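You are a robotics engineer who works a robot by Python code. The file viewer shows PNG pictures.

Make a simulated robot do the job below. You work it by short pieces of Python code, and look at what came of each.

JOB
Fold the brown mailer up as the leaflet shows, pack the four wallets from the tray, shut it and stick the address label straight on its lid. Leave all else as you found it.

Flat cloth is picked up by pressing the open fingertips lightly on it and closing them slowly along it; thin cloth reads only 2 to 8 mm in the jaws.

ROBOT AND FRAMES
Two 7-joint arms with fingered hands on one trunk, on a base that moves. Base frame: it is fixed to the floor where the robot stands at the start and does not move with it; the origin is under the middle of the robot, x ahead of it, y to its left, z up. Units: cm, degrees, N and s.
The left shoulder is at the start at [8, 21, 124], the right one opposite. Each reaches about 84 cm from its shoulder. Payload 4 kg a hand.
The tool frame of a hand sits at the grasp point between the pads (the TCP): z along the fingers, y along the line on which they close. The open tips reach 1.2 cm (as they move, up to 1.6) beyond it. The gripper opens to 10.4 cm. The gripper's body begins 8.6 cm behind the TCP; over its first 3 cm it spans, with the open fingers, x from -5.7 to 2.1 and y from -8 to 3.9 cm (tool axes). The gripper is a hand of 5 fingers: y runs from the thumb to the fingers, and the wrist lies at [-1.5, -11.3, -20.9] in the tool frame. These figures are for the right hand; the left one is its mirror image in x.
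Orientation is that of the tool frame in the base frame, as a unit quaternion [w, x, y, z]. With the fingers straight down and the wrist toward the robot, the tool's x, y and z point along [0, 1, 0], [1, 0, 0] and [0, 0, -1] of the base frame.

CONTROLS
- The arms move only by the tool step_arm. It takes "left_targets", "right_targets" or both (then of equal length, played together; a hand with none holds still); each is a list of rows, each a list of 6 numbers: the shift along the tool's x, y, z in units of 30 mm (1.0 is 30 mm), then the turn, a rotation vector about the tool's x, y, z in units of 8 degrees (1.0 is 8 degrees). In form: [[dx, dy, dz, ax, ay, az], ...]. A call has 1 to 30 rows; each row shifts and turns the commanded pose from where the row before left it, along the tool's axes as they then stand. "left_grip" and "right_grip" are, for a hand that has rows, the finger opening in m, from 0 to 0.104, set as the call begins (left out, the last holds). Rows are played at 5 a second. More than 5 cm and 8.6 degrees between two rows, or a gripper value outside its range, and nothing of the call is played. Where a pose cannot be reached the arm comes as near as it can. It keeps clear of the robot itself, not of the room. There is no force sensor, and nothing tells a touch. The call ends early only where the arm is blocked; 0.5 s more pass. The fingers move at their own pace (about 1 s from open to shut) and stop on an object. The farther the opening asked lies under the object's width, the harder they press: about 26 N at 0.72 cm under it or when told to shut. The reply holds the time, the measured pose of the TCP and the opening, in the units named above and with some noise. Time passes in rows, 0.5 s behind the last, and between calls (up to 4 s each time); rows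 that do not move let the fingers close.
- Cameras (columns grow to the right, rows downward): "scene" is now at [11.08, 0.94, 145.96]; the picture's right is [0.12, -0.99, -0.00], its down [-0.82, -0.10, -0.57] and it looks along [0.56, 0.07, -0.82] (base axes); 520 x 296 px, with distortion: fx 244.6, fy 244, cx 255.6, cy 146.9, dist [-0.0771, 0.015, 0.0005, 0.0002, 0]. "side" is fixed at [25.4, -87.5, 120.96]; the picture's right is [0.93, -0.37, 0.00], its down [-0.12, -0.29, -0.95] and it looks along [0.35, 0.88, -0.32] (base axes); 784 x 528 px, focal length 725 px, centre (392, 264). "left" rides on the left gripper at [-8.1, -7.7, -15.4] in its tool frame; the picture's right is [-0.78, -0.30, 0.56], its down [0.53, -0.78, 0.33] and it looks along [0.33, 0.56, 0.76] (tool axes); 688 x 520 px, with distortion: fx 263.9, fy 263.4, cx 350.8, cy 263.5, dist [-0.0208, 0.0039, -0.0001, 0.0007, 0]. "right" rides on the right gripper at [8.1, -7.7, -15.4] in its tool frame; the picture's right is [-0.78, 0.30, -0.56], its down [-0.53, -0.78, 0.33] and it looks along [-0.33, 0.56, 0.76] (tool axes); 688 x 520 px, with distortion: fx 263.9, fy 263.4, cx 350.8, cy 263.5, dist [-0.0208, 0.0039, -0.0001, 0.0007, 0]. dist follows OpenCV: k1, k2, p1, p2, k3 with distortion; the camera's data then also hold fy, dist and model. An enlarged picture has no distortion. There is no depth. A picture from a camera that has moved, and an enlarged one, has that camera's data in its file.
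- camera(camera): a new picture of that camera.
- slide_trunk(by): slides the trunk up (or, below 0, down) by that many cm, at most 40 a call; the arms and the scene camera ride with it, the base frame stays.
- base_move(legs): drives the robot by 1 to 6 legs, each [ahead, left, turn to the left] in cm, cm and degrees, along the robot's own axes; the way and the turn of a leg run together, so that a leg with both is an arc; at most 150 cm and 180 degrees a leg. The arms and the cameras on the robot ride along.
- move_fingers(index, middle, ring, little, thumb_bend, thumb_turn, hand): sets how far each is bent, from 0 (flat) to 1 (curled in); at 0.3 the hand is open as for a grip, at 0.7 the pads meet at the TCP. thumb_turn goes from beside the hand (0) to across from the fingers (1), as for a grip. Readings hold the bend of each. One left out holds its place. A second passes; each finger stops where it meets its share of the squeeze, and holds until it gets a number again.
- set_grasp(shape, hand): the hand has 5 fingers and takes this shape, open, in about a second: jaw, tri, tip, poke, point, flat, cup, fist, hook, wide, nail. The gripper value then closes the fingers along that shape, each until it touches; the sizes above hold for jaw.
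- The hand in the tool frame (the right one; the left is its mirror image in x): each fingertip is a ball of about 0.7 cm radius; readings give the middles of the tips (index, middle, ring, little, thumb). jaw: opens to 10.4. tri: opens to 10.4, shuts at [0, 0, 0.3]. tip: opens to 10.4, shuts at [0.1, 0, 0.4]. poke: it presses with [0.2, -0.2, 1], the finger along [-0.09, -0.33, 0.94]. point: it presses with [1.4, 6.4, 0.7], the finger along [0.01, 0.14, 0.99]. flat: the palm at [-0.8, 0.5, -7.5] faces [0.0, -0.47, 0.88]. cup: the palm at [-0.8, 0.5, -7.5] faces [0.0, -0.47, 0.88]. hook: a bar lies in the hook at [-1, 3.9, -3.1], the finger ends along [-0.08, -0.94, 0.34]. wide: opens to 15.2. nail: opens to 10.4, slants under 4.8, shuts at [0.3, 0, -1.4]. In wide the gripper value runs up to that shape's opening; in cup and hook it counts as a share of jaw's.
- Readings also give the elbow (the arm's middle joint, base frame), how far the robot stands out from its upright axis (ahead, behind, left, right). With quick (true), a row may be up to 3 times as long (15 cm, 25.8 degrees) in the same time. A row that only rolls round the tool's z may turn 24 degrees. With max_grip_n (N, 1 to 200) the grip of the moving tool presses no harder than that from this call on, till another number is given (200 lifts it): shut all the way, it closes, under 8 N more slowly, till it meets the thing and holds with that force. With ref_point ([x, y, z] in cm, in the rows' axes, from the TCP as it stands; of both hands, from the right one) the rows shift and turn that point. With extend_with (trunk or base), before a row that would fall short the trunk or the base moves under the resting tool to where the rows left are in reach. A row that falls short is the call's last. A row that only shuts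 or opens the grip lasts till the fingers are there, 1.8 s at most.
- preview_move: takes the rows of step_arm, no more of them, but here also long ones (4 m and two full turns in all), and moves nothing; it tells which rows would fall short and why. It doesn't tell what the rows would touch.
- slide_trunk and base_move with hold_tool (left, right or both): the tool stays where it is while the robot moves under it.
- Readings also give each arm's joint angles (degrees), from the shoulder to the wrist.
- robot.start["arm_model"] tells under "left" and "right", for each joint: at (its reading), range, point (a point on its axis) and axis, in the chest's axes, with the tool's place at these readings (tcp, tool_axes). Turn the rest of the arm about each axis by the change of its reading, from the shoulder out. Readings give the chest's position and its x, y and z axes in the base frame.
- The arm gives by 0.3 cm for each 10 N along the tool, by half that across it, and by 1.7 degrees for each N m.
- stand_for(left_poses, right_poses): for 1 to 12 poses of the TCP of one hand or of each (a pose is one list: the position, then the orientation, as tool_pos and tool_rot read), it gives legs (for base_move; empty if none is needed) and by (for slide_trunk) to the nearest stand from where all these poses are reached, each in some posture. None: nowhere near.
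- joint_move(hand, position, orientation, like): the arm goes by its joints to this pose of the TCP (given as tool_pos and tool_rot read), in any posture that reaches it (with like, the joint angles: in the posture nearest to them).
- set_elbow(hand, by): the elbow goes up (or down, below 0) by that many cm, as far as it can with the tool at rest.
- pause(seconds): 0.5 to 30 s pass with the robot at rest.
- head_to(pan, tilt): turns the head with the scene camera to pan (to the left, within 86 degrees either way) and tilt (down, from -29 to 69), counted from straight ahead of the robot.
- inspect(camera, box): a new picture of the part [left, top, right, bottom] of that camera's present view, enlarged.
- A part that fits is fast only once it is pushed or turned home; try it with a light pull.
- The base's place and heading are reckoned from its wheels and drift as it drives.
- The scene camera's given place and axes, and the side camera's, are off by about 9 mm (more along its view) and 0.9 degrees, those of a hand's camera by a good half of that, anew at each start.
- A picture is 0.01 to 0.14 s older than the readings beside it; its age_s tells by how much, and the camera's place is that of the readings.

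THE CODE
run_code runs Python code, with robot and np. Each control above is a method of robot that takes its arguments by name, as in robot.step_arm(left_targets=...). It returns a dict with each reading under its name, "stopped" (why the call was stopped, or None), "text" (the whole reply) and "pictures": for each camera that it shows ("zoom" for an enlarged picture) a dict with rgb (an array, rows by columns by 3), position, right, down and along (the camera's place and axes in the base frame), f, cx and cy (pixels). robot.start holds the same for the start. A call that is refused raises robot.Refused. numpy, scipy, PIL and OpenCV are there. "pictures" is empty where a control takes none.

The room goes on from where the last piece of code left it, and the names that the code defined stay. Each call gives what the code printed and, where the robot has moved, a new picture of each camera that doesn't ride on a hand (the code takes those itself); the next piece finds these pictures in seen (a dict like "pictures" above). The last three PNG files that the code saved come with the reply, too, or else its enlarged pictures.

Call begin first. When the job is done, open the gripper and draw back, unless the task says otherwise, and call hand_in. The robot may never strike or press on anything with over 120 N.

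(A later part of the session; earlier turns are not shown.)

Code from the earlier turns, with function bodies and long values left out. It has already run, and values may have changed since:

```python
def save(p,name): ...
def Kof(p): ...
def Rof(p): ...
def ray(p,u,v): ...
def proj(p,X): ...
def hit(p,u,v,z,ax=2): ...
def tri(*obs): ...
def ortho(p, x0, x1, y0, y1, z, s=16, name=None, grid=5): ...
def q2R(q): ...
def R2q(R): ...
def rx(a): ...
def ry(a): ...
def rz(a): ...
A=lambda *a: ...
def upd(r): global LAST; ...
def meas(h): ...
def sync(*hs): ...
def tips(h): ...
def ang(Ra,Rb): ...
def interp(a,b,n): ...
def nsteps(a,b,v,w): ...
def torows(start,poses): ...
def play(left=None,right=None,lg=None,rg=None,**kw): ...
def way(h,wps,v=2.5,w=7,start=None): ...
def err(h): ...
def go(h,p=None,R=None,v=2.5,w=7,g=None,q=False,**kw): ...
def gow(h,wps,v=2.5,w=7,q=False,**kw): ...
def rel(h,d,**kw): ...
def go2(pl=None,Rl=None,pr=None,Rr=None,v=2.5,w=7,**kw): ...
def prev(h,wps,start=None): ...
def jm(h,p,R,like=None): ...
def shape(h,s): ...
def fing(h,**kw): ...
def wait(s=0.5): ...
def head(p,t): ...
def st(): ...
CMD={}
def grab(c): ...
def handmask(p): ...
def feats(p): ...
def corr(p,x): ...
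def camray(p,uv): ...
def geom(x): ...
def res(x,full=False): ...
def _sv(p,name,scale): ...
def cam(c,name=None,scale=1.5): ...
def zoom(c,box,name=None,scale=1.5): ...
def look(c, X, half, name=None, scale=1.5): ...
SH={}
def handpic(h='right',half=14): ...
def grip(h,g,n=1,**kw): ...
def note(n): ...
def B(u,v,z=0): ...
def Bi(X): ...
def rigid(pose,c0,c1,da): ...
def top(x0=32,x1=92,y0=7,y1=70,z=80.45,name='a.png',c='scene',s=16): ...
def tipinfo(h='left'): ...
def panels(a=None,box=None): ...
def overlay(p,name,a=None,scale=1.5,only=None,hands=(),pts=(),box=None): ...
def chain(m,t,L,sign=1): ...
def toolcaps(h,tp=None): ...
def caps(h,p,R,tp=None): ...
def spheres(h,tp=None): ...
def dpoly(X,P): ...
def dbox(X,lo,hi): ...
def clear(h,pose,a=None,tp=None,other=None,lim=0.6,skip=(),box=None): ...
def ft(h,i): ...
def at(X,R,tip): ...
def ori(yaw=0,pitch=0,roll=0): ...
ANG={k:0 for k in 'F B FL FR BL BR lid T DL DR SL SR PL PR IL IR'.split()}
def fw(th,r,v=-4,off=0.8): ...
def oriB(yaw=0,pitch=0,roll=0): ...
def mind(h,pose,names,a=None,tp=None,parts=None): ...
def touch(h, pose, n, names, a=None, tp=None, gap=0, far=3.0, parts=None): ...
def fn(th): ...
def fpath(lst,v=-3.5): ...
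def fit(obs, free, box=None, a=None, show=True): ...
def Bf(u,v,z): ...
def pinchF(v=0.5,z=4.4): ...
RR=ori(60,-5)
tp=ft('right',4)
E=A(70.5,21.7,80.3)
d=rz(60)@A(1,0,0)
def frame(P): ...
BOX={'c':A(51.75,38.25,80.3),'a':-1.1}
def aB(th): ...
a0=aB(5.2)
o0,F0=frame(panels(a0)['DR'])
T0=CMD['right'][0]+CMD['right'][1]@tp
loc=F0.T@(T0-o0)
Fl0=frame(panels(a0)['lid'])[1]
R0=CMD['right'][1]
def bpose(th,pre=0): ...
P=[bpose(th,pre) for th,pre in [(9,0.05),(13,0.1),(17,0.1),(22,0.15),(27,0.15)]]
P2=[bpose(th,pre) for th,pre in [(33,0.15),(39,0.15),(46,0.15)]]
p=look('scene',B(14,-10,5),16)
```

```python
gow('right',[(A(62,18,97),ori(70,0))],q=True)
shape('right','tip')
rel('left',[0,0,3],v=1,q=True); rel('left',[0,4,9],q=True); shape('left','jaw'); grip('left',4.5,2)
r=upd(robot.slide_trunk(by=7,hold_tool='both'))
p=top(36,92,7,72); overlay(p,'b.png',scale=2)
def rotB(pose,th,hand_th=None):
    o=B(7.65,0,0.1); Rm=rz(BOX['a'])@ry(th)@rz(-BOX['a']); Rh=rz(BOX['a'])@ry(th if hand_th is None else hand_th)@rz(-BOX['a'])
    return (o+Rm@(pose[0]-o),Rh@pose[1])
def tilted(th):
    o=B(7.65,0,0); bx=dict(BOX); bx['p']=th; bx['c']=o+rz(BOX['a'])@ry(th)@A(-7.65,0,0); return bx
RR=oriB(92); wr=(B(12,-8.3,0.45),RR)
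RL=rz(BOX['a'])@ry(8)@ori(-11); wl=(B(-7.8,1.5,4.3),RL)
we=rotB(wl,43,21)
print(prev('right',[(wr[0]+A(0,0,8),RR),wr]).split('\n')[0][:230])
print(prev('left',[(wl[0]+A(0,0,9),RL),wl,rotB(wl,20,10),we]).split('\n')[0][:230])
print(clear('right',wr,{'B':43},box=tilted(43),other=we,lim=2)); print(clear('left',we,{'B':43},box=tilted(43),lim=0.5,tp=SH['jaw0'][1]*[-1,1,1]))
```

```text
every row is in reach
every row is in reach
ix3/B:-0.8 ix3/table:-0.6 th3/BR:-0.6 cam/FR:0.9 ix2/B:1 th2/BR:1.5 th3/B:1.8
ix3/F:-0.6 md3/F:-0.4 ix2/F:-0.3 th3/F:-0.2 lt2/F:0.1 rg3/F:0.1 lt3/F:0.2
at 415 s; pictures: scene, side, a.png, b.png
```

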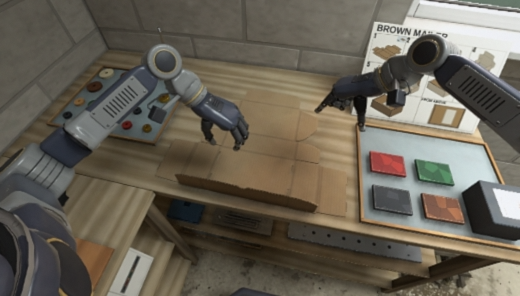

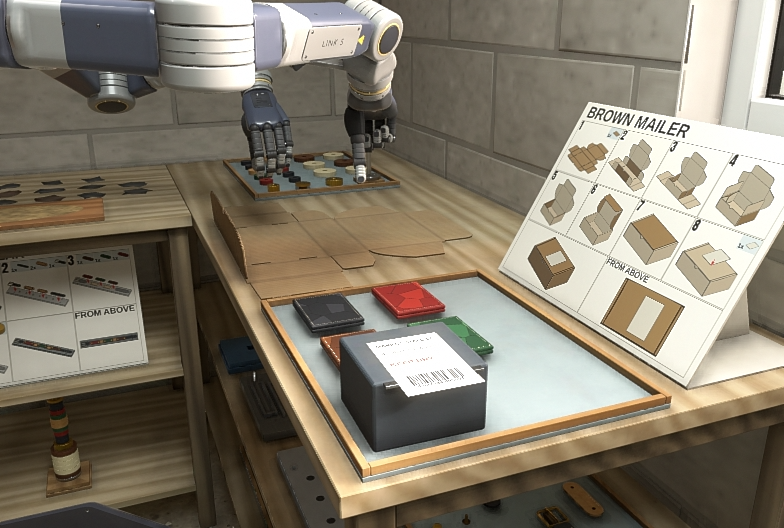

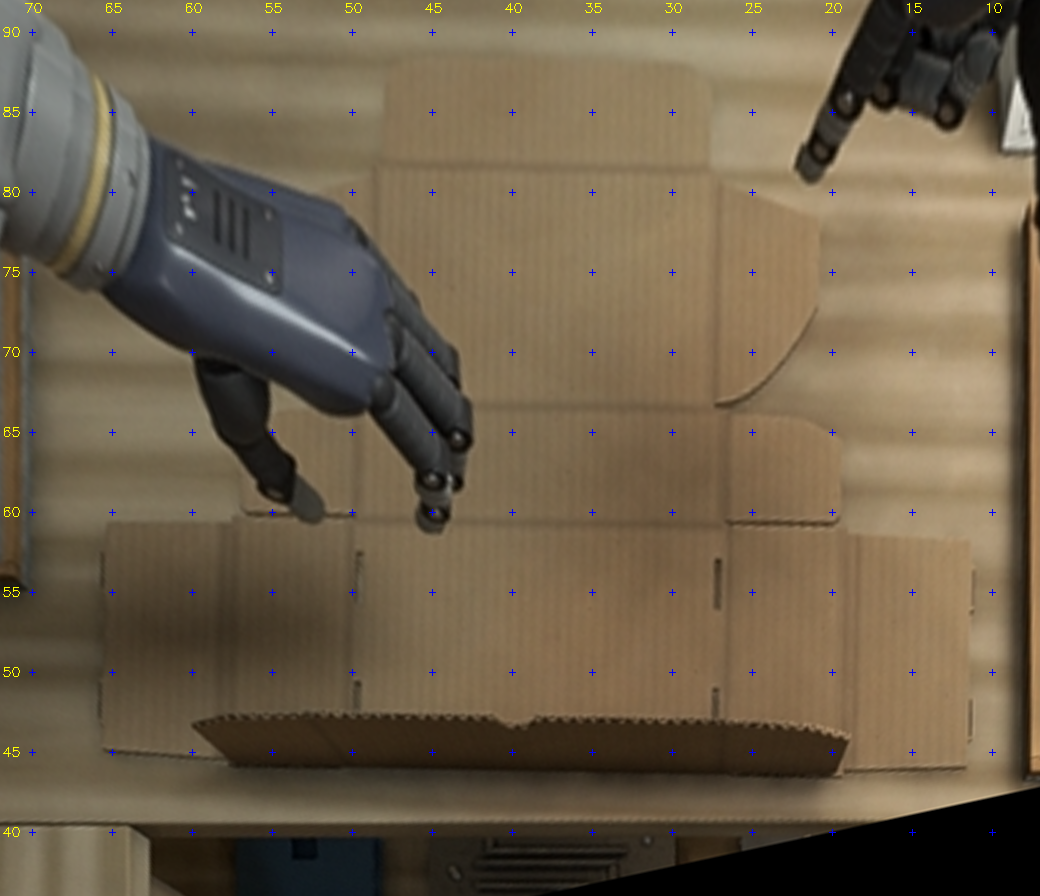

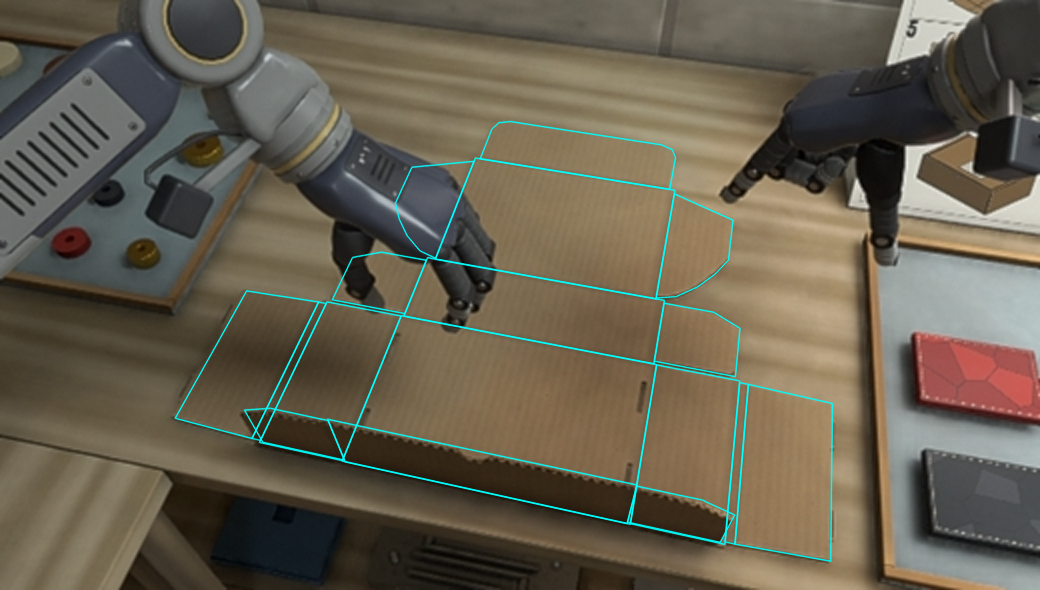

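```python
ANG['F']=85
gow('left',[(wl[0]+A(0,0,9),RL)]); 
gow('right',[(wr[0]+A(0,0,8),RR),(wr[0]+A(0,0,1.2),RR)]); gow('right',[wr],v=0.4)
wl=(B(-8.0,1.5,4.3),RL)
gow('left',[wl],v=1.2); grip('left',0,3,max_grip_n=10); wait(0.5)
gow('left',[rotB(wl,t,t/2) for t in (6,12,18,24)],v=0.6,w=2); print(err('right'))
p=look('side',B(5,0,7),22); overlay(p,'a.png',{'B':24},box=tilted(24))
```

```text
left at [44.07 39.8  93.52] err [ 0.09 -0.1  -0.08] 0.4
right at [63.81 29.66 82.1 ] err [ 0.22 -0.06  0.15] 0.4
right at [63.75 29.64 81.13] err [ 0.16 -0.08  0.38] 0.49
left at [43.68 39.93 84.46] err [-0.1   0.03 -0.14] 0.18
left at [46.67 39.93 90.56] err [-0.17  0.09 -0.04] 0.47
(array([0.13, 0.19, 0.58]), np.float64(1.04))
at 429 s; pictures: scene, side, a.png
```

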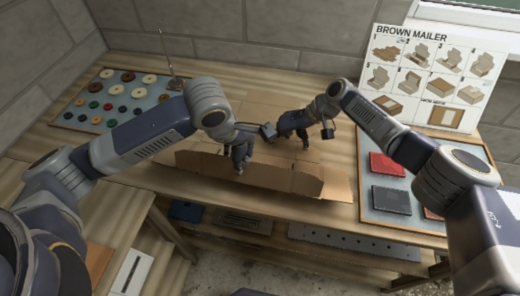

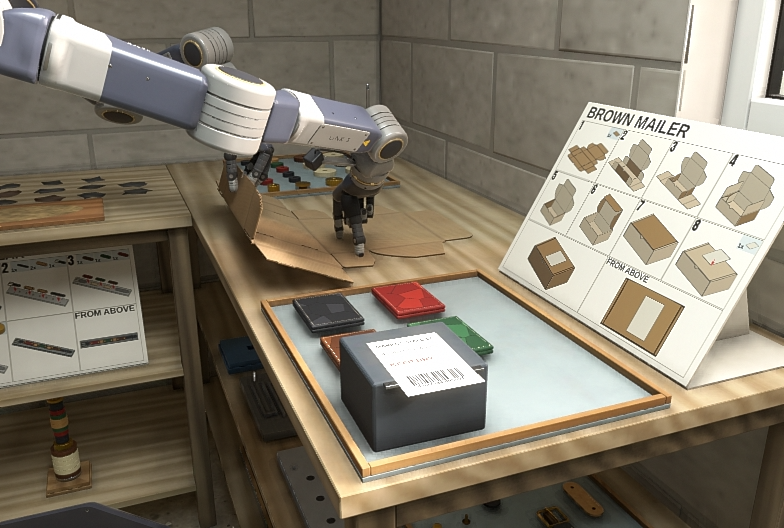

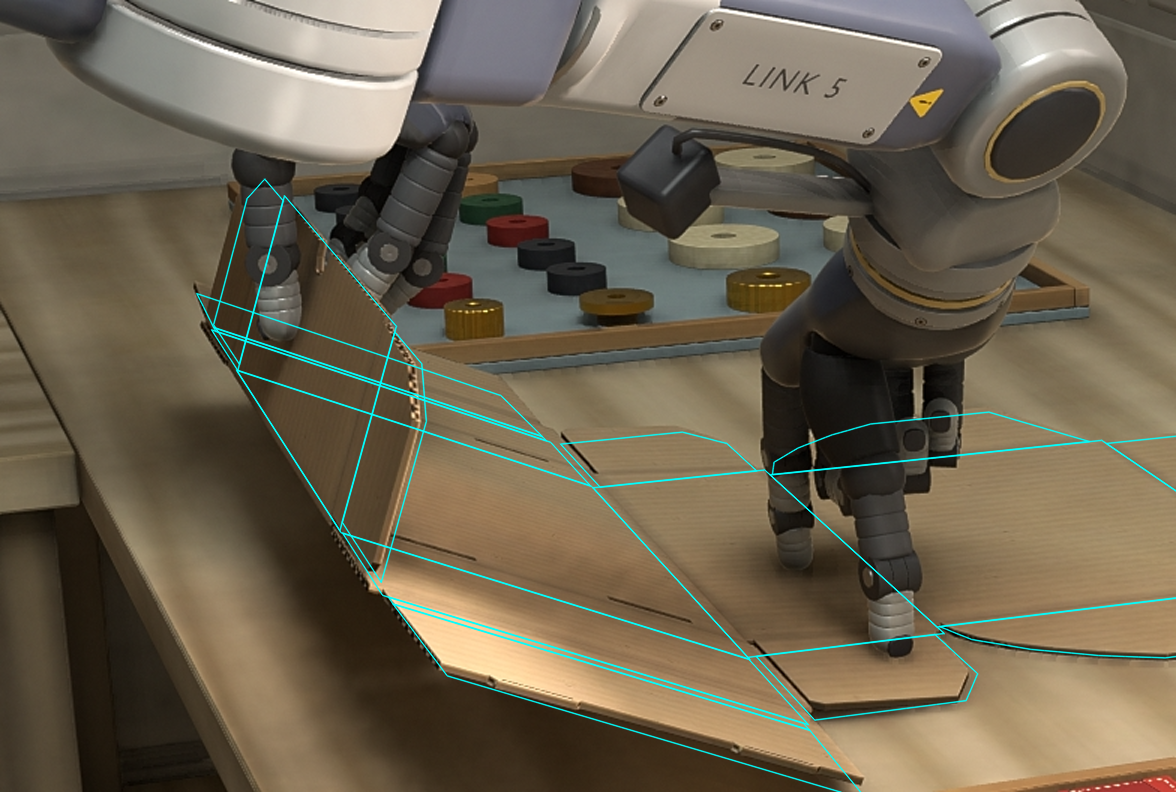

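```python
gow('left',[rotB(wl,t,t/2) for t in (30,36,40,44)],v=0.6,w=2); print(err('right'))
p=look('side',B(5,0,7),22); overlay(p,'a.png',{'B':44},box=tilted(44))
gow('left',[rotB(wl,t,t/2) for t in (38,30,22)],v=0.8,w=2)
gow('right',[(wr[0]+A(0,0,3),RR),(wr[0]+A(0,-14,12),RR),(A(58,6,95),ori(70,5))])
gow('left',[rotB(wl,t,t/2) for t in (15,8,0)],v=0.6,w=2)
p=look('side',B(10,0,5),26); overlay(p,'b.png',{'B':21})
```

```text
left at [51.16 39.77 94.13] err [ 0.07  0.01 -0.16] 0.41
(array([0.23, 0.31, 0.69]), np.float64(1.1))
left at [46.36 39.79 90.08] err [-0.13 -0.06 -0.08] 0.37
right at [58.17  6.03 95.14] err [0.17 0.03 0.14] 0.58
left at [43.89 39.76 84.57] err [ 0.11 -0.14 -0.03] 0.25
at 444 s; pictures: scene, side, a.png, b.png
```

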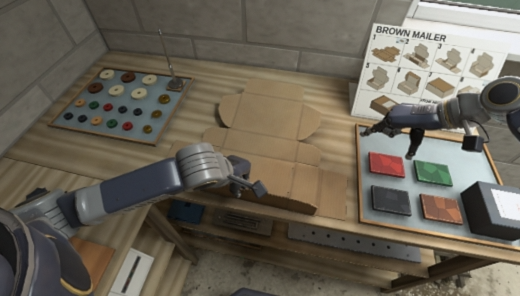

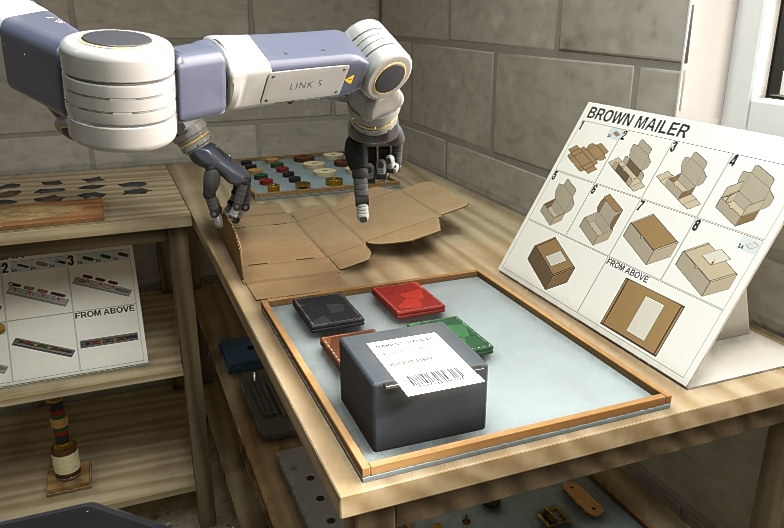

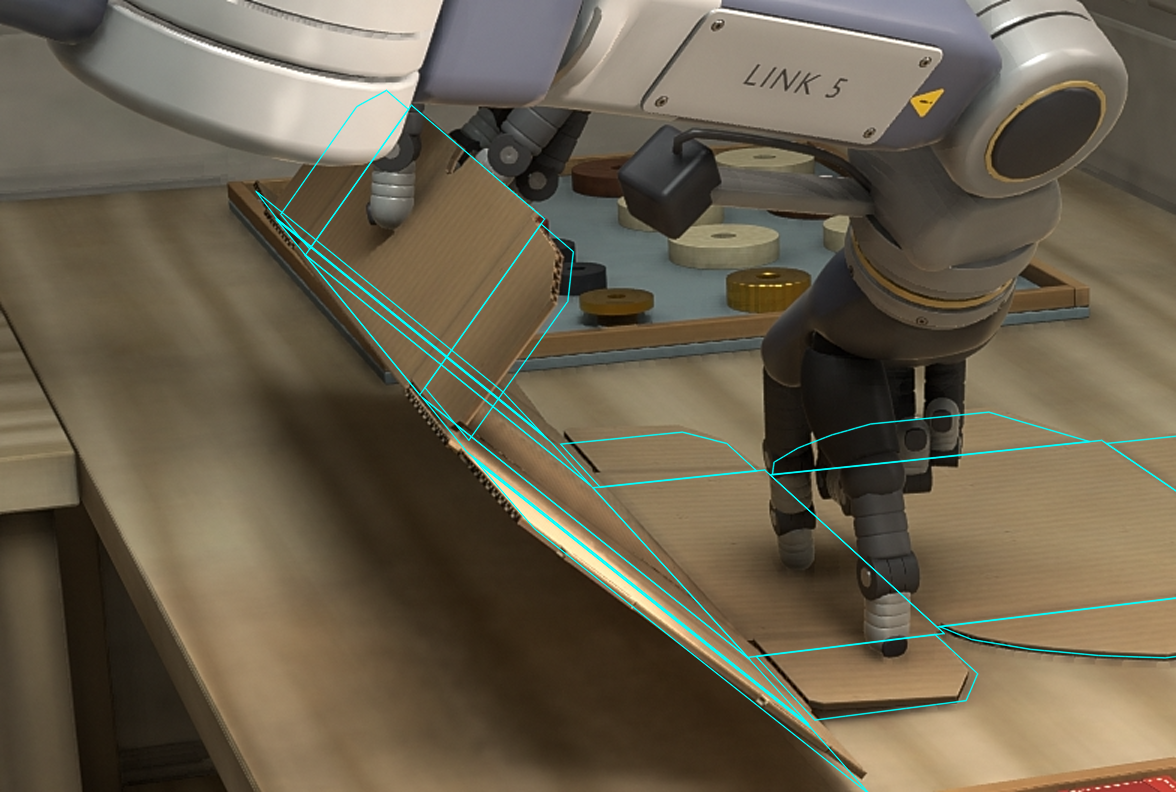

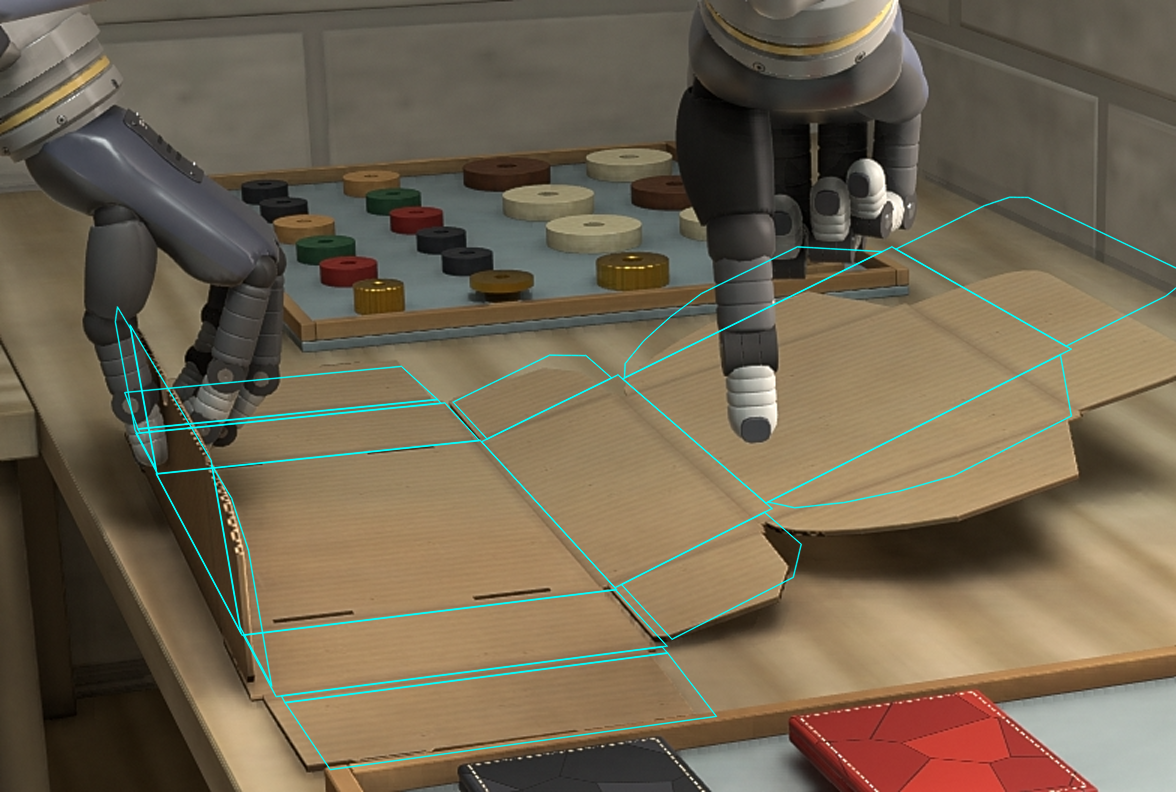

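```python
BOX={'c':A(51.7,38.0,80.3),'a':-2.6}; ANG.update(B=15,lid=-2)
grip('left',4,3); wait(0.5); rel('left',[0,0,9],v=1.5,q=True)
shape('left','tip')
ps=look('side',B(10,0,5),26); overlay(ps,'b.png')
RL=oriB(-88)
gow('left',[(B(0,3,13),RL),(B(0,3,4),RL)]); go('left',B(0,3,0.4),v=0.5)
ps=look('side',B(10,0,5),26); overlay(ps,'b.png')
pc=look('scene',B(10,-3,3),30); overlay(pc,'a.png',scale=2)
shape('right','jaw'); fing('right',index=0.1,middle=0.08,ring=0.05,little=0.0,thumb_bend=1,thumb_turn=0.25)
```

```text
left at [51.85 40.99 84.11] err [ 0.01 -0.01 -0.19] 0.18
left at [51.87 40.87 80.94] err [ 0.03 -0.13  0.24] 0.36
at 463 s; pictures: scene, side, b.png, a.png
```

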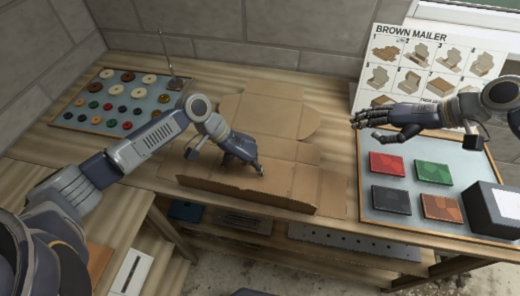

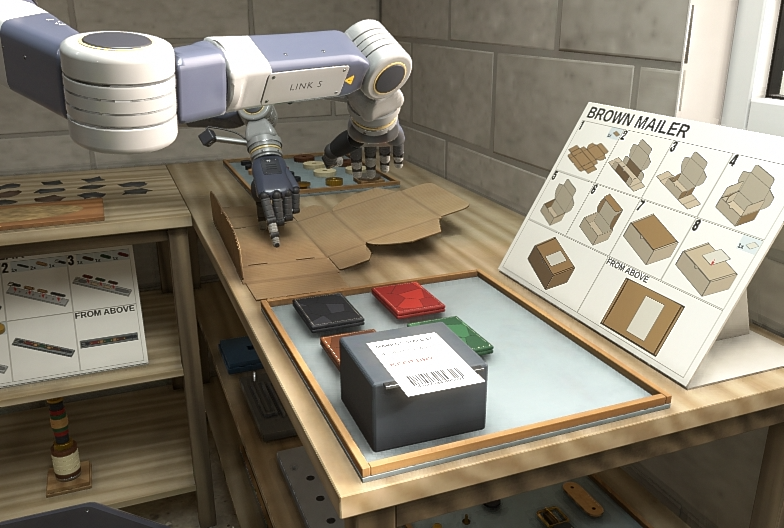

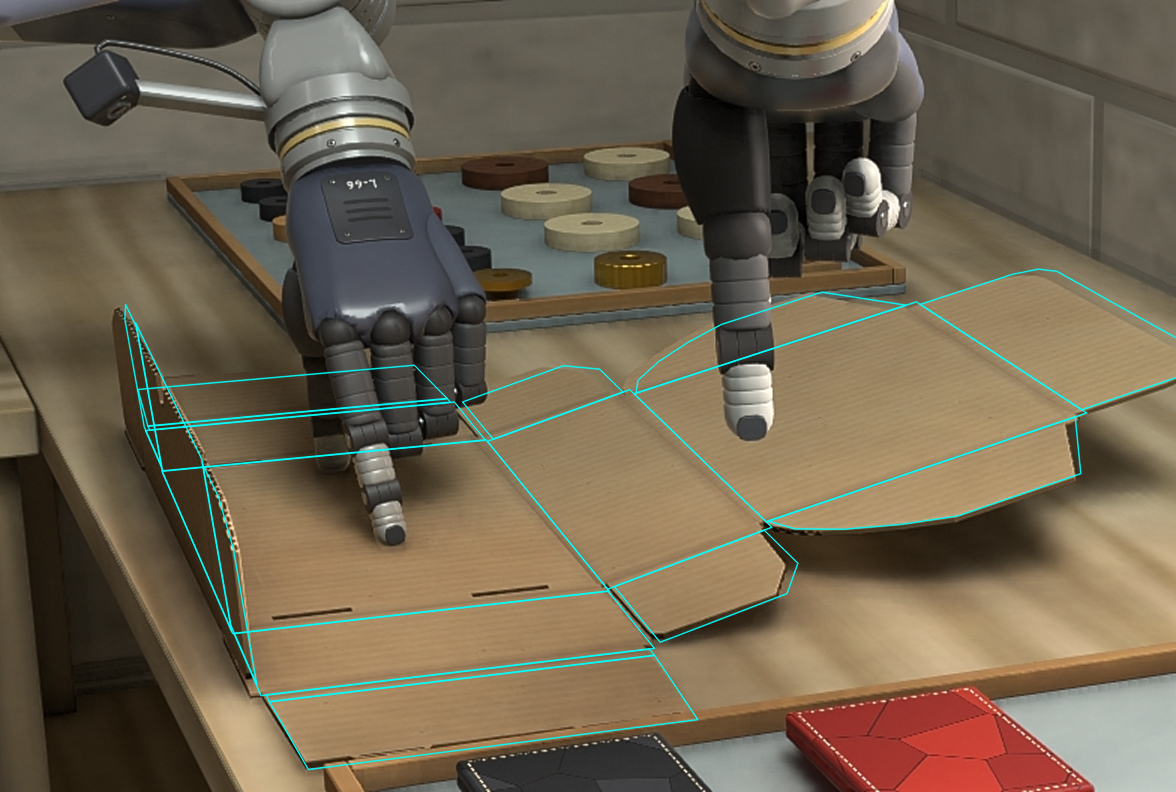

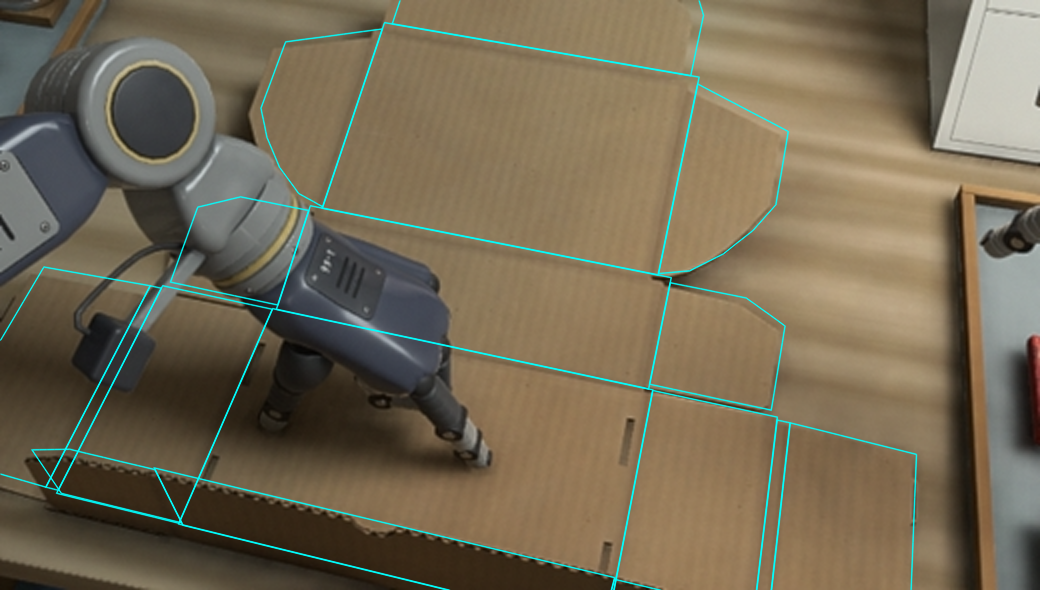

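```python
BOX={'c':A(51.55,38.15,80.3),'a':-2.0}
r=upd(robot.slide_trunk(by=-7,hold_tool='both')); st()
tp=ft('right',0); print(LAST['right_fingertips'])
def aB2(th):
    m=(th-20)/16+0.3 if th<44 else 1+0.2*(th-16)/16
    m=min(max(m,0),1+0.2*(th-16)/16)
    f=lambda x: 16*x if x<1 else 16+(x-1)*80
    return {'B':th,'lid':f(0.49*m)-2,'DR':f(0.4*m)}
def lpose(th,x=3.0,s=6.8,yaw=70,pit=25,roll=0):
    a=aB2(th); o,F=frame(panels(a)['DR'])
    pn=panels(a); ol,Fl=frame(pn['lid'])
    es=Fl[:,0]; n=F[:,2]*np.sign(F[:,2]@Fl[:,2]); ex=np.cross(es,n); ex*=np.sign(ex@(-Fl[:,1]))
    X=ol+es*s+ex*x
    return touch('right',at(X,oriB(yaw,pit,roll),tp),-n,['DR','lid','B','BR'],a,far=5),a
PL=[(22,3.8,6.5,72,18,-5),(30,3.6,6.5,74,24,-8),(40,3.2,6.5,77,30,-8),(50,3,6.5,80,32,-5),(60,3,6.5,84,32,0),(70,3,6.5,88,32,0),(80,3,6.5,90,32,0),(95,3,6.5,92,32,0),(110,3,6.5,92,32,0),(127,3,6.5,92,32,0)]
for q in PL:
    w,a=lpose(*q); print(q[0],Bi(w[0]+w[1]@tp),clear('right',w,a,other=CMD['left'],lim=0.5),'|| L',clear('left',CMD['left'],a,skip=['base'],lim=1))
RR=oriB(70,17,-5); d=rz(68)@A(1,0,0)
w=at(B(21,-15.4,1.0),RR,tp); w0=(w[0]-d*3.5,RR); w00=(w0[0]+A(0,0,7),RR)
print(clear('right',w),'|',clear('right',w0),'|',clear('right',w00))
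print(prev('right',[w00,w0,w]+[lpose(*q)[0] for q in PL]).split('\n')[0][:230])
```

```text
left [51.85 40.79 81.18] err [ 0.01 -0.21  0.48] 0.74 J [46.0, 60.9, -77.1, 82.3, 91.7, -77.9, -61.0] elb [28.8, 68.9, 97.09] w 8.66 tip
right [58.    5.92 95.21] err [ 0.   -0.08  0.21] 0.59 J [55.1, 87.5, -80.5, 75.2, 118.0, -71.9, -52.9] elb [27.38, -18.82, 110.5] w 4.74 fingers
base [4.36, 28.16, 0.1] chest [4.3, 27.98, 112.25] out [62.5, 27.0, 48.6, 53.1] t 466.3
[[1.02, 8.5, -1.37], [-1.1, 9.48, -0.94], [-3.2, 9.16, -1.82], [-5.29, 7.64, -3.58], [3.71, 3.96, -4.61]]
22 [ 21.85 -14.72   2.11] ix1/DR:0 ix2/DR:0.1 md1/DR:0.4 || L ix3/table:-0.7
30 [ 20.93 -14.66   5.24] ix2/DR:0 ix1/DR:0.2 || L ix3/table:-0.7
40 [ 19.2  -14.3    8.23] ix2/DR:0 ix1/DR:0.2 || L ix3/table:-0.7
50 [ 17.09 -14.05  10.47] ix2/DR:0 ix1/DR:0.2 || L ix3/table:-0.7
60 [ 14.28 -13.93  12.29] ix2/DR:-0 ix3/DR:0.2 ix1/DR:0.3 || L ix3/table:-0.7
70 [ 11.48 -13.86  13.36] ix2/DR:-0 ix3/DR:0.1 ix1/DR:0.4 || L ix3/table:-0.7
80 [  8.87 -13.85  13.82] ix3/DR:0 ix2/DR:0.2 || L ix3/table:-0.7
95 [  5.05 -13.85  13.6 ] ix3/DR:-0 || L wr2/DL:-3.2 wrist/DL:-2.9 wrist/lid:-2.2 wr2/lid:-1.7 wr2/T:-1.2 wrist/T:-0.9 ix3/table:-0.7 palm/lid:-0.2 lt1/lid:0.5
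110 [  1.07 -13.85  12.05] ix3/DR:0 || L palm/lid:-2.6 wrist/lid:-1.9 wrist/DL:-1.5 lt1/lid:-1 brk/DL:-0.8 ix3/table:-0.7 rg1/lid:-0.7 lt1/B:-0.4 brk/lid:-0.2
127 [ -2.65 -13.85   8.72] ix3/DR:-0 || L th1/lid:-1.6 ix1/lid:-1 md1/lid:-1 lt2/B:-0.9 lt3/B:-0.8 rg1/lid:-0.8 ix3/table:-0.7 palm/lid:-0.7 rg1/B:-0.7
md2/DR:-0.4 ix2/DR:-0.3 ix3/DR:-0.1 ix3/table:0.3 md3/DR:0.4 rg2/DR:0.6 | ix3/table:0.3 th1/tray:0.4 | 
every row is in reach
at 468 s; pictures: scene, side
```

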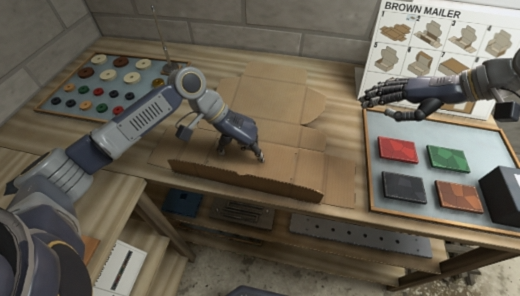

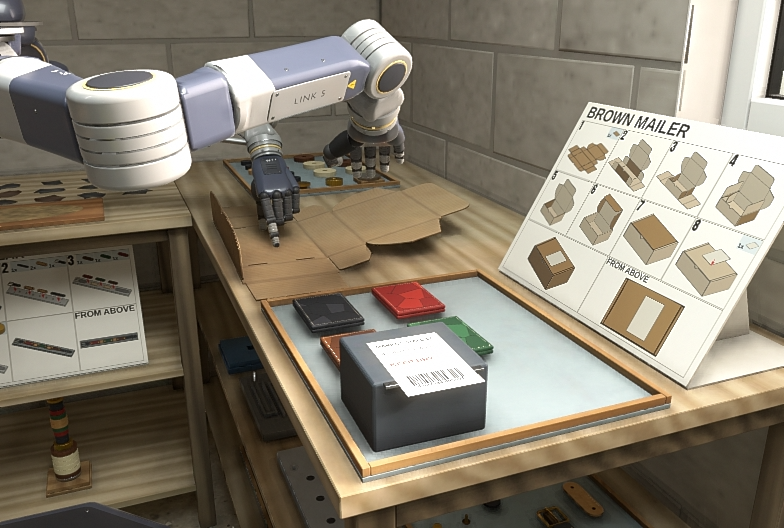

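```python
w=at(B(21,-15.6,0.9),RR,tp); w0=(w[0]-d*3.3,RR); w00=(w0[0]+A(0,0,7),RR)
gow('right',[w00]); gow('right',[w0],v=1); gow('right',[w],v=0.6)
gow('right',[lpose(*q)[0] for q in PL[:3]],v=0.7,w=3); print(err('left'))
ps=look('side',B(10,0,8),26); overlay(ps,'b.png',aB2(40))
pc=look('scene',B(10,-3,6),30); overlay(pc,'a.png',aB2(40),scale=2);
```

```text
right at [69.01 11.24 84.57] err [0.11 0.09 0.08] 0.59
right at [69.06 11.26 77.47] err [ 0.16  0.11 -0.02] 0.52
right at [70.31 14.2  77.69] err [ 0.17 -0.01  0.2 ] 0.53
right at [69.93 16.27 83.16] err [ 0.28 -0.09 -0.07] 0.64
(array([ 0.  , -0.19,  0.48]), np.float64(0.74))
at 480 s; pictures: scene, side, b.png, a.png
```

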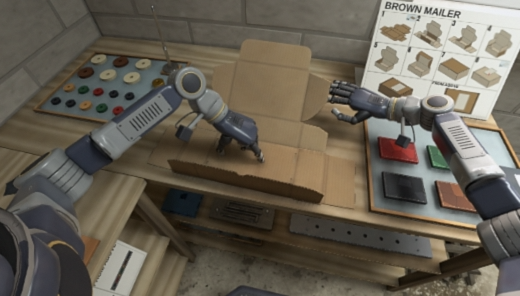

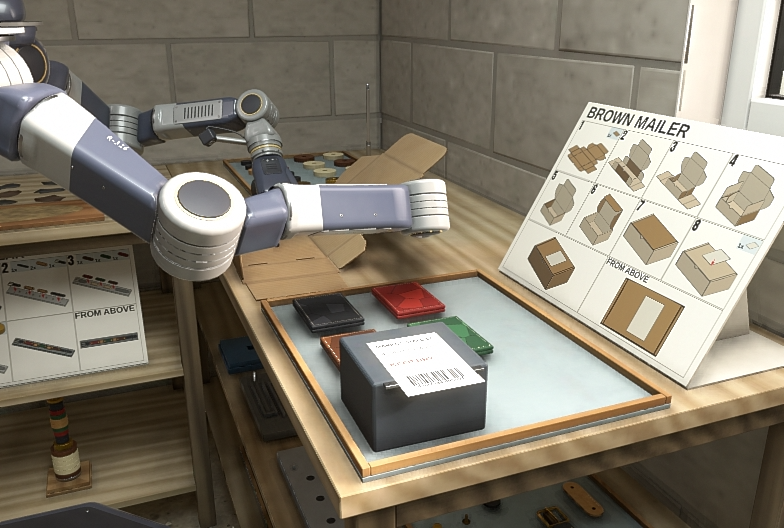

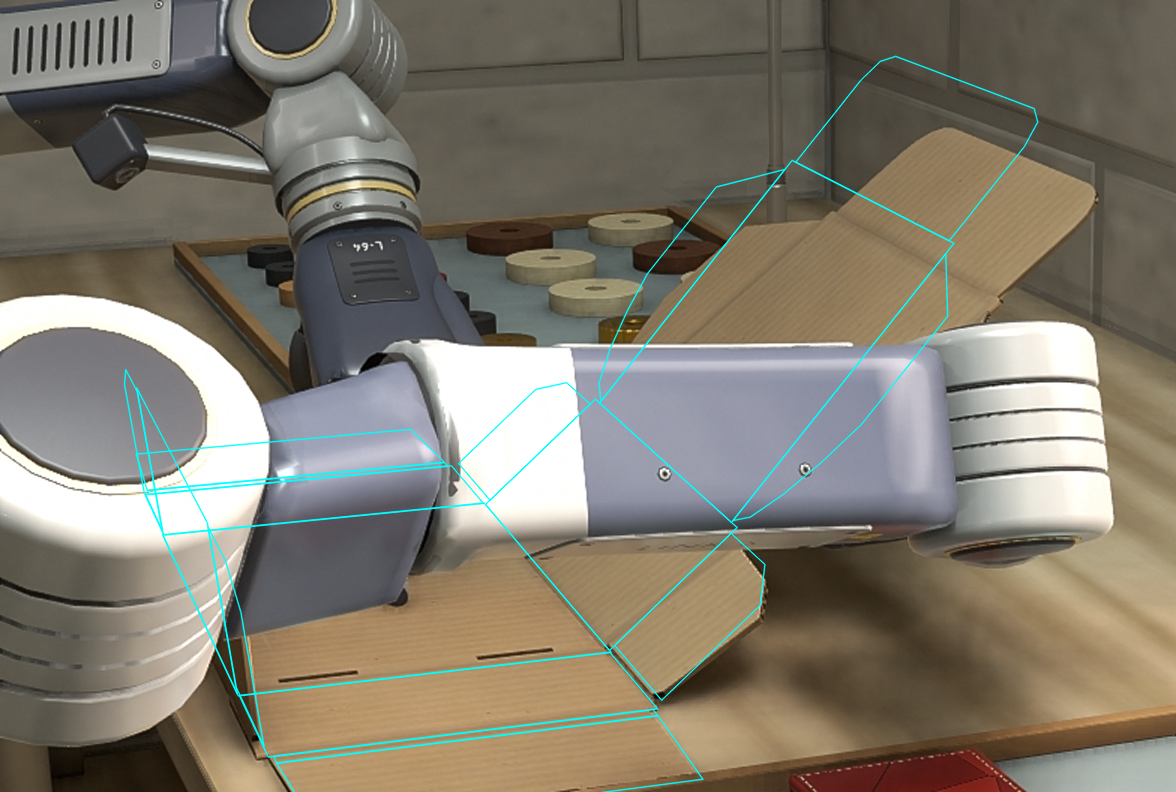

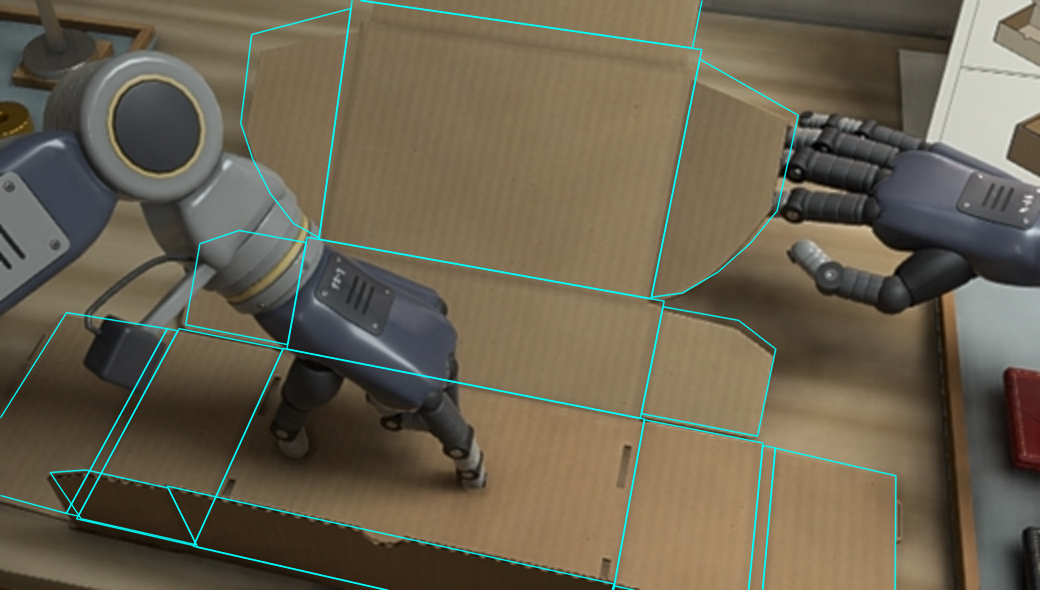

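```python
PL=[(48,2.6,6.5,81,36,-5),(56,2.0,6.5,85,38,0),(64,1.6,6.5,90,38,0),(72,1.4,6.5,93,38,0),(79,1.4,6.5,95,38,0)]
for q in PL:
    w,a=lpose(*q); print(q[0],Bi(w[0]+w[1]@tp),clear('right',w,a,other=CMD['left'],lim=0.8))
print(prev('right',[lpose(*q)[0] for q in PL]).split('\n')[0][:230])
gow('right',[lpose(*q)[0] for q in PL],v=0.7,w=3); print(err('left'))
ps=look('side',B(8,0,14),28); overlay(ps,'b.png',aB2(79))
pc=look('scene',B(6,-3,10),30); overlay(pc,'a.png',aB2(79),scale=2);
```

```text
48 [ 17.23 -13.59  10.26] ix2/DR:0 ix1/DR:0.1 ix3/DR:0.6
56 [ 15.22 -12.93  11.74] ix1/DR:0 ix2/DR:0.1 ix3/DR:0.4
64 [ 13.04 -12.46  12.83] ix2/DR:-0 ix1/DR:0.1 ix3/DR:0.1
72 [ 11.13 -12.26  13.47] ix3/DR:0 ix2/DR:0.2 ix1/DR:0.5 th3/DR:0.6 ix3/lid:0.8
79 [  9.42 -12.28  13.8 ] ix3/DR:-0 ix2/DR:0.4 th3/DR:0.5 ix3/lid:0.8
every row is in reach
right at [62.05 19.71 87.97] err [ 0.19 -0.05  0.18] 0.71
(array([ 0.13, -0.14,  0.49]), np.float64(0.63))
at 487 s; pictures: scene, side, b.png, a.png
```

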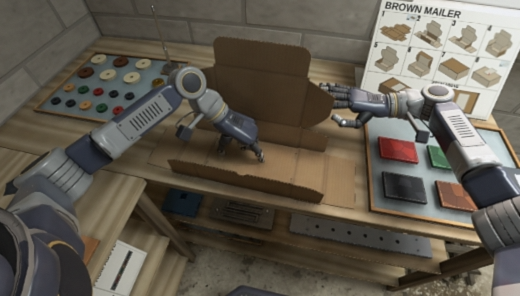

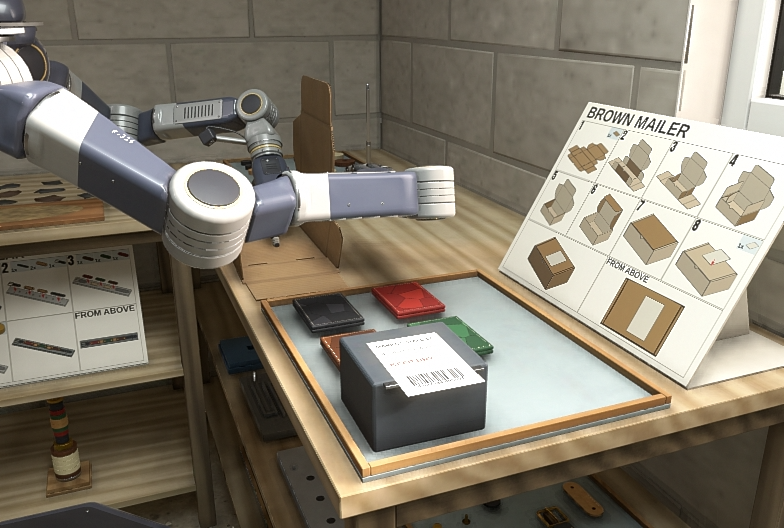

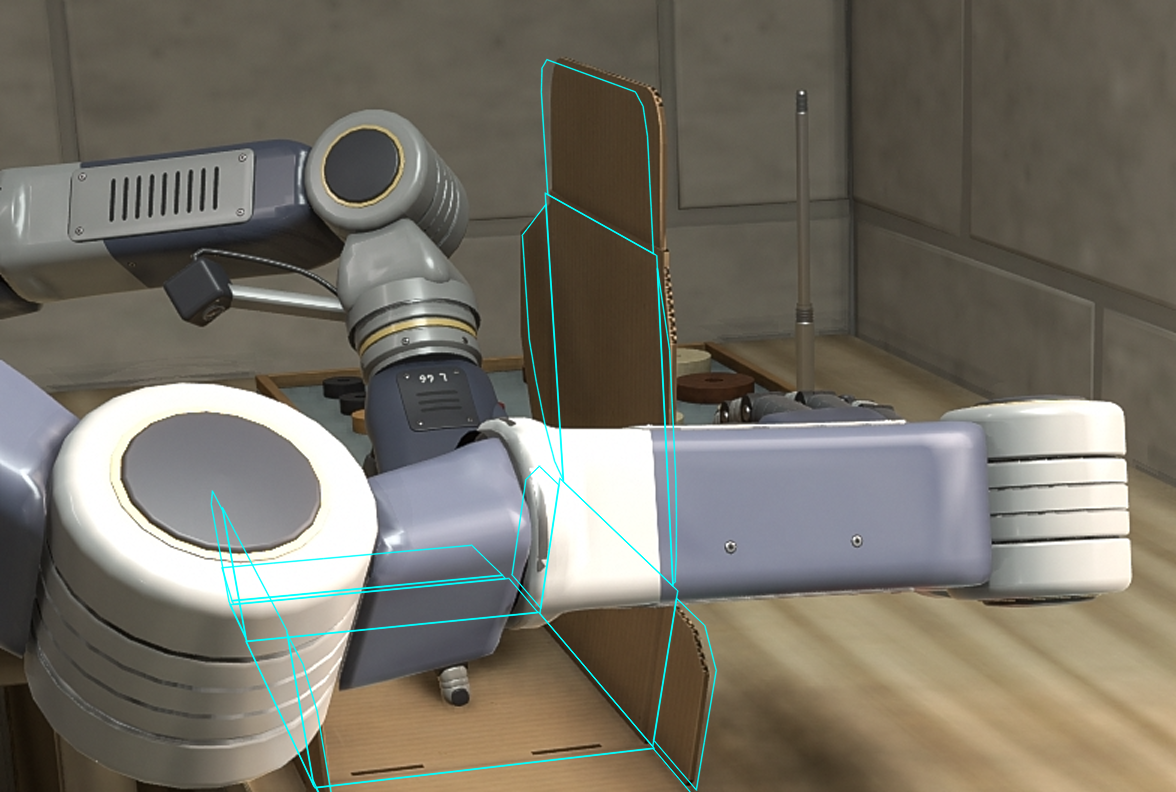

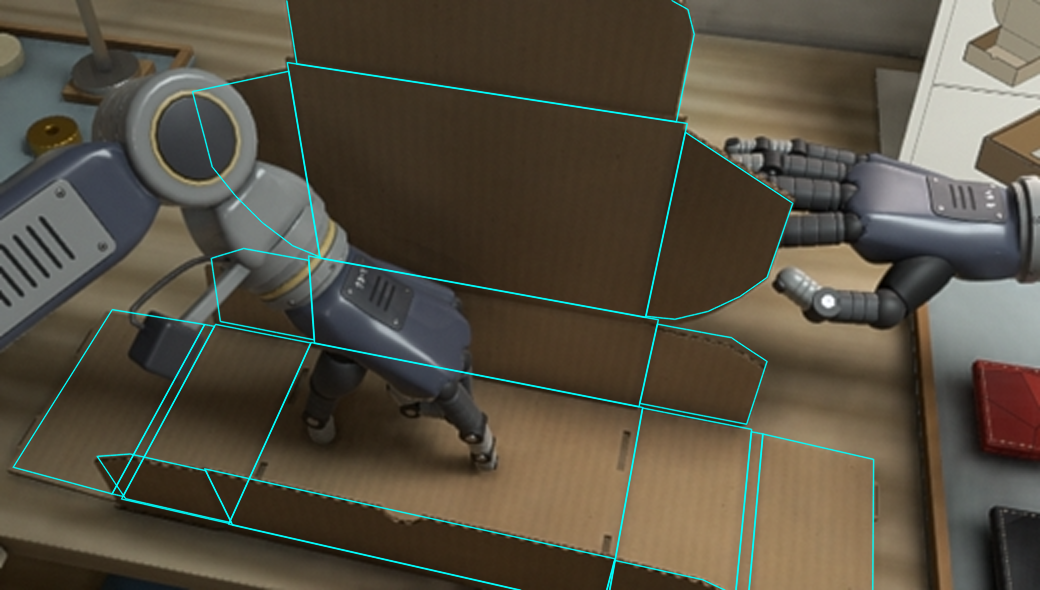

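```python
gow('right',[lpose(*q)[0] for q in [(70,1.4,6.5,93,38,0),(60,1.6,6.5,90,38,0),(50,2,6.5,85,38,0),(42,2.4,6.5,81,36,0)]],v=1,w=4)
ps=look('side',B(8,0,14),28); overlay(ps,'b.png',{'B':48,'lid':-2})
rel('left',[0,0,3],v=1,q=True); rel('left',[0,0,7],q=True)
shape('left','tip'); grip('left',9,2)
wl=(B(-0.5,23,0.45),oriB(-35))
print(clear('left',wl,{'B':129,'lid':6},skip=['SL','IL','PL'],lim=2))
gow('left',[(wl[0]+A(0,0,11),wl[1]),(wl[0]+A(0,0,1.3),wl[1])]); gow('left',[(wl[0]+A(0,0,-0.15),wl[1])],v=0.4); print(Bi(tips('left')[[0,4]]))
fing('right',thumb_bend=0.3,thumb_turn=0.0); wait(); print(LAST['right_fingertips'])
def aB2(th,s=6.5):
    m=min(max((th-48)/16,0),1+0.2*(th-16)/16)
    return {'B':th,'lid':16*m*s/(7.35+s)*1.07-1,'DR':3*m}
def lpose(th,x=3.0,s=6.8,yaw=70,pit=25,roll=0):
    a=aB2(th,s); pn=panels(a); o,F=frame(pn['DR']); ol,Fl=frame(pn['lid'])
    es=Fl[:,0]; n=F[:,2]*np.sign(F[:,2]@Fl[:,2]); ex=np.cross(es,n); ex*=np.sign(ex@(-Fl[:,1]))
    X=ol+es*s+ex*x
    return touch('right',at(X,oriB(yaw,pit,roll),tp),-n,['DR','lid','B','BR'],a,far=5),a
PL=[(46,1.5,7,84,38,0),(56,0.5,7,90,40,0),(66,0,6.5,94,40,0),(78,-0.3,5.7,97,40,0),(90,-0.5,4.9,98,40,0),(102,-0.5,4.1,98,40,0),(114,-0.5,3.3,98,38,0),(121,-0.5,2.8,98,37,0),(127,-0.5,2.4,98,36,0)]
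for q in PL:
    w,a=lpose(*q); print(q[0],Bi(w[0]+w[1]@tp),clear('right',w,a,other=CMD['left'],lim=0.8))
print(prev('right',[lpose(*q)[0] for q in PL]).split('\n')[0][:230])
pc=look('scene',B(6,0,6),32); overlay(pc,'a.png',{'B':48,'lid':-2},scale=2);
```

```text
right at [69.64 17.91 83.36] err [ 0.24 -0.03  0.18] 0.35
ix3/table:-0.9 ix1/BL:1.3 ix2/BL:1.4
left at [51.79 61.22 81.94] err [-0.06  0.07 -0.11] 0.28
left at [51.78 61.01 81.35] err [-0.07 -0.14  0.75] 0.26
[[ 3.12 20.26  0.48]
 [-4.82 25.77  0.75]]
[[2.05, 8.2, -1.07], [-1.12, 9.64, -0.97], [-3.2, 9.16, -1.82], [-5.29, 7.64, -3.58], [10.8, -2.94, -7.96]]
46 [ 19.65 -12.25   8.37] ix1/DR:0 ix2/DR:0.1
56 [ 17.07 -11.3   11.16] ix1/DR:-0 ix2/DR:0.1 ix3/DR:0.3 ix3/lid:0.7
66 [ 14.02 -10.85  12.59] ix2/DR:0 ix3/DR:-0 ix3/lid:0 ix1/DR:0.3
78 [ 10.97 -10.62  12.98] ix3/DR:0 ix3/lid:0 ix2/DR:0.4
90 [  8.47 -10.44  12.62] ix3/DR:0 ix3/lid:0 ix2/DR:0.6
102 [  6.22 -10.46  11.79] ix3/DR:0 ix3/lid:0 ix2/DR:0.8
114 [  4.32 -10.47  10.58] ix3/DR:0 ix3/lid:0
121 [  3.43 -10.47   9.71] ix3/DR:0 ix3/lid:0
127 [  2.76 -10.47   8.92] ix3/DR:0 ix3/lid:0
right hand would fall short: row 1 (row 1: joint 4 at its end (1 is at the shoulder); short by 1.2 cm and 2.0 degrees; another posture of the arm reaches the last pose; with extend_with the robot looks for a place from which the r
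at 504 s; pictures: scene, side, b.png, a.png
```

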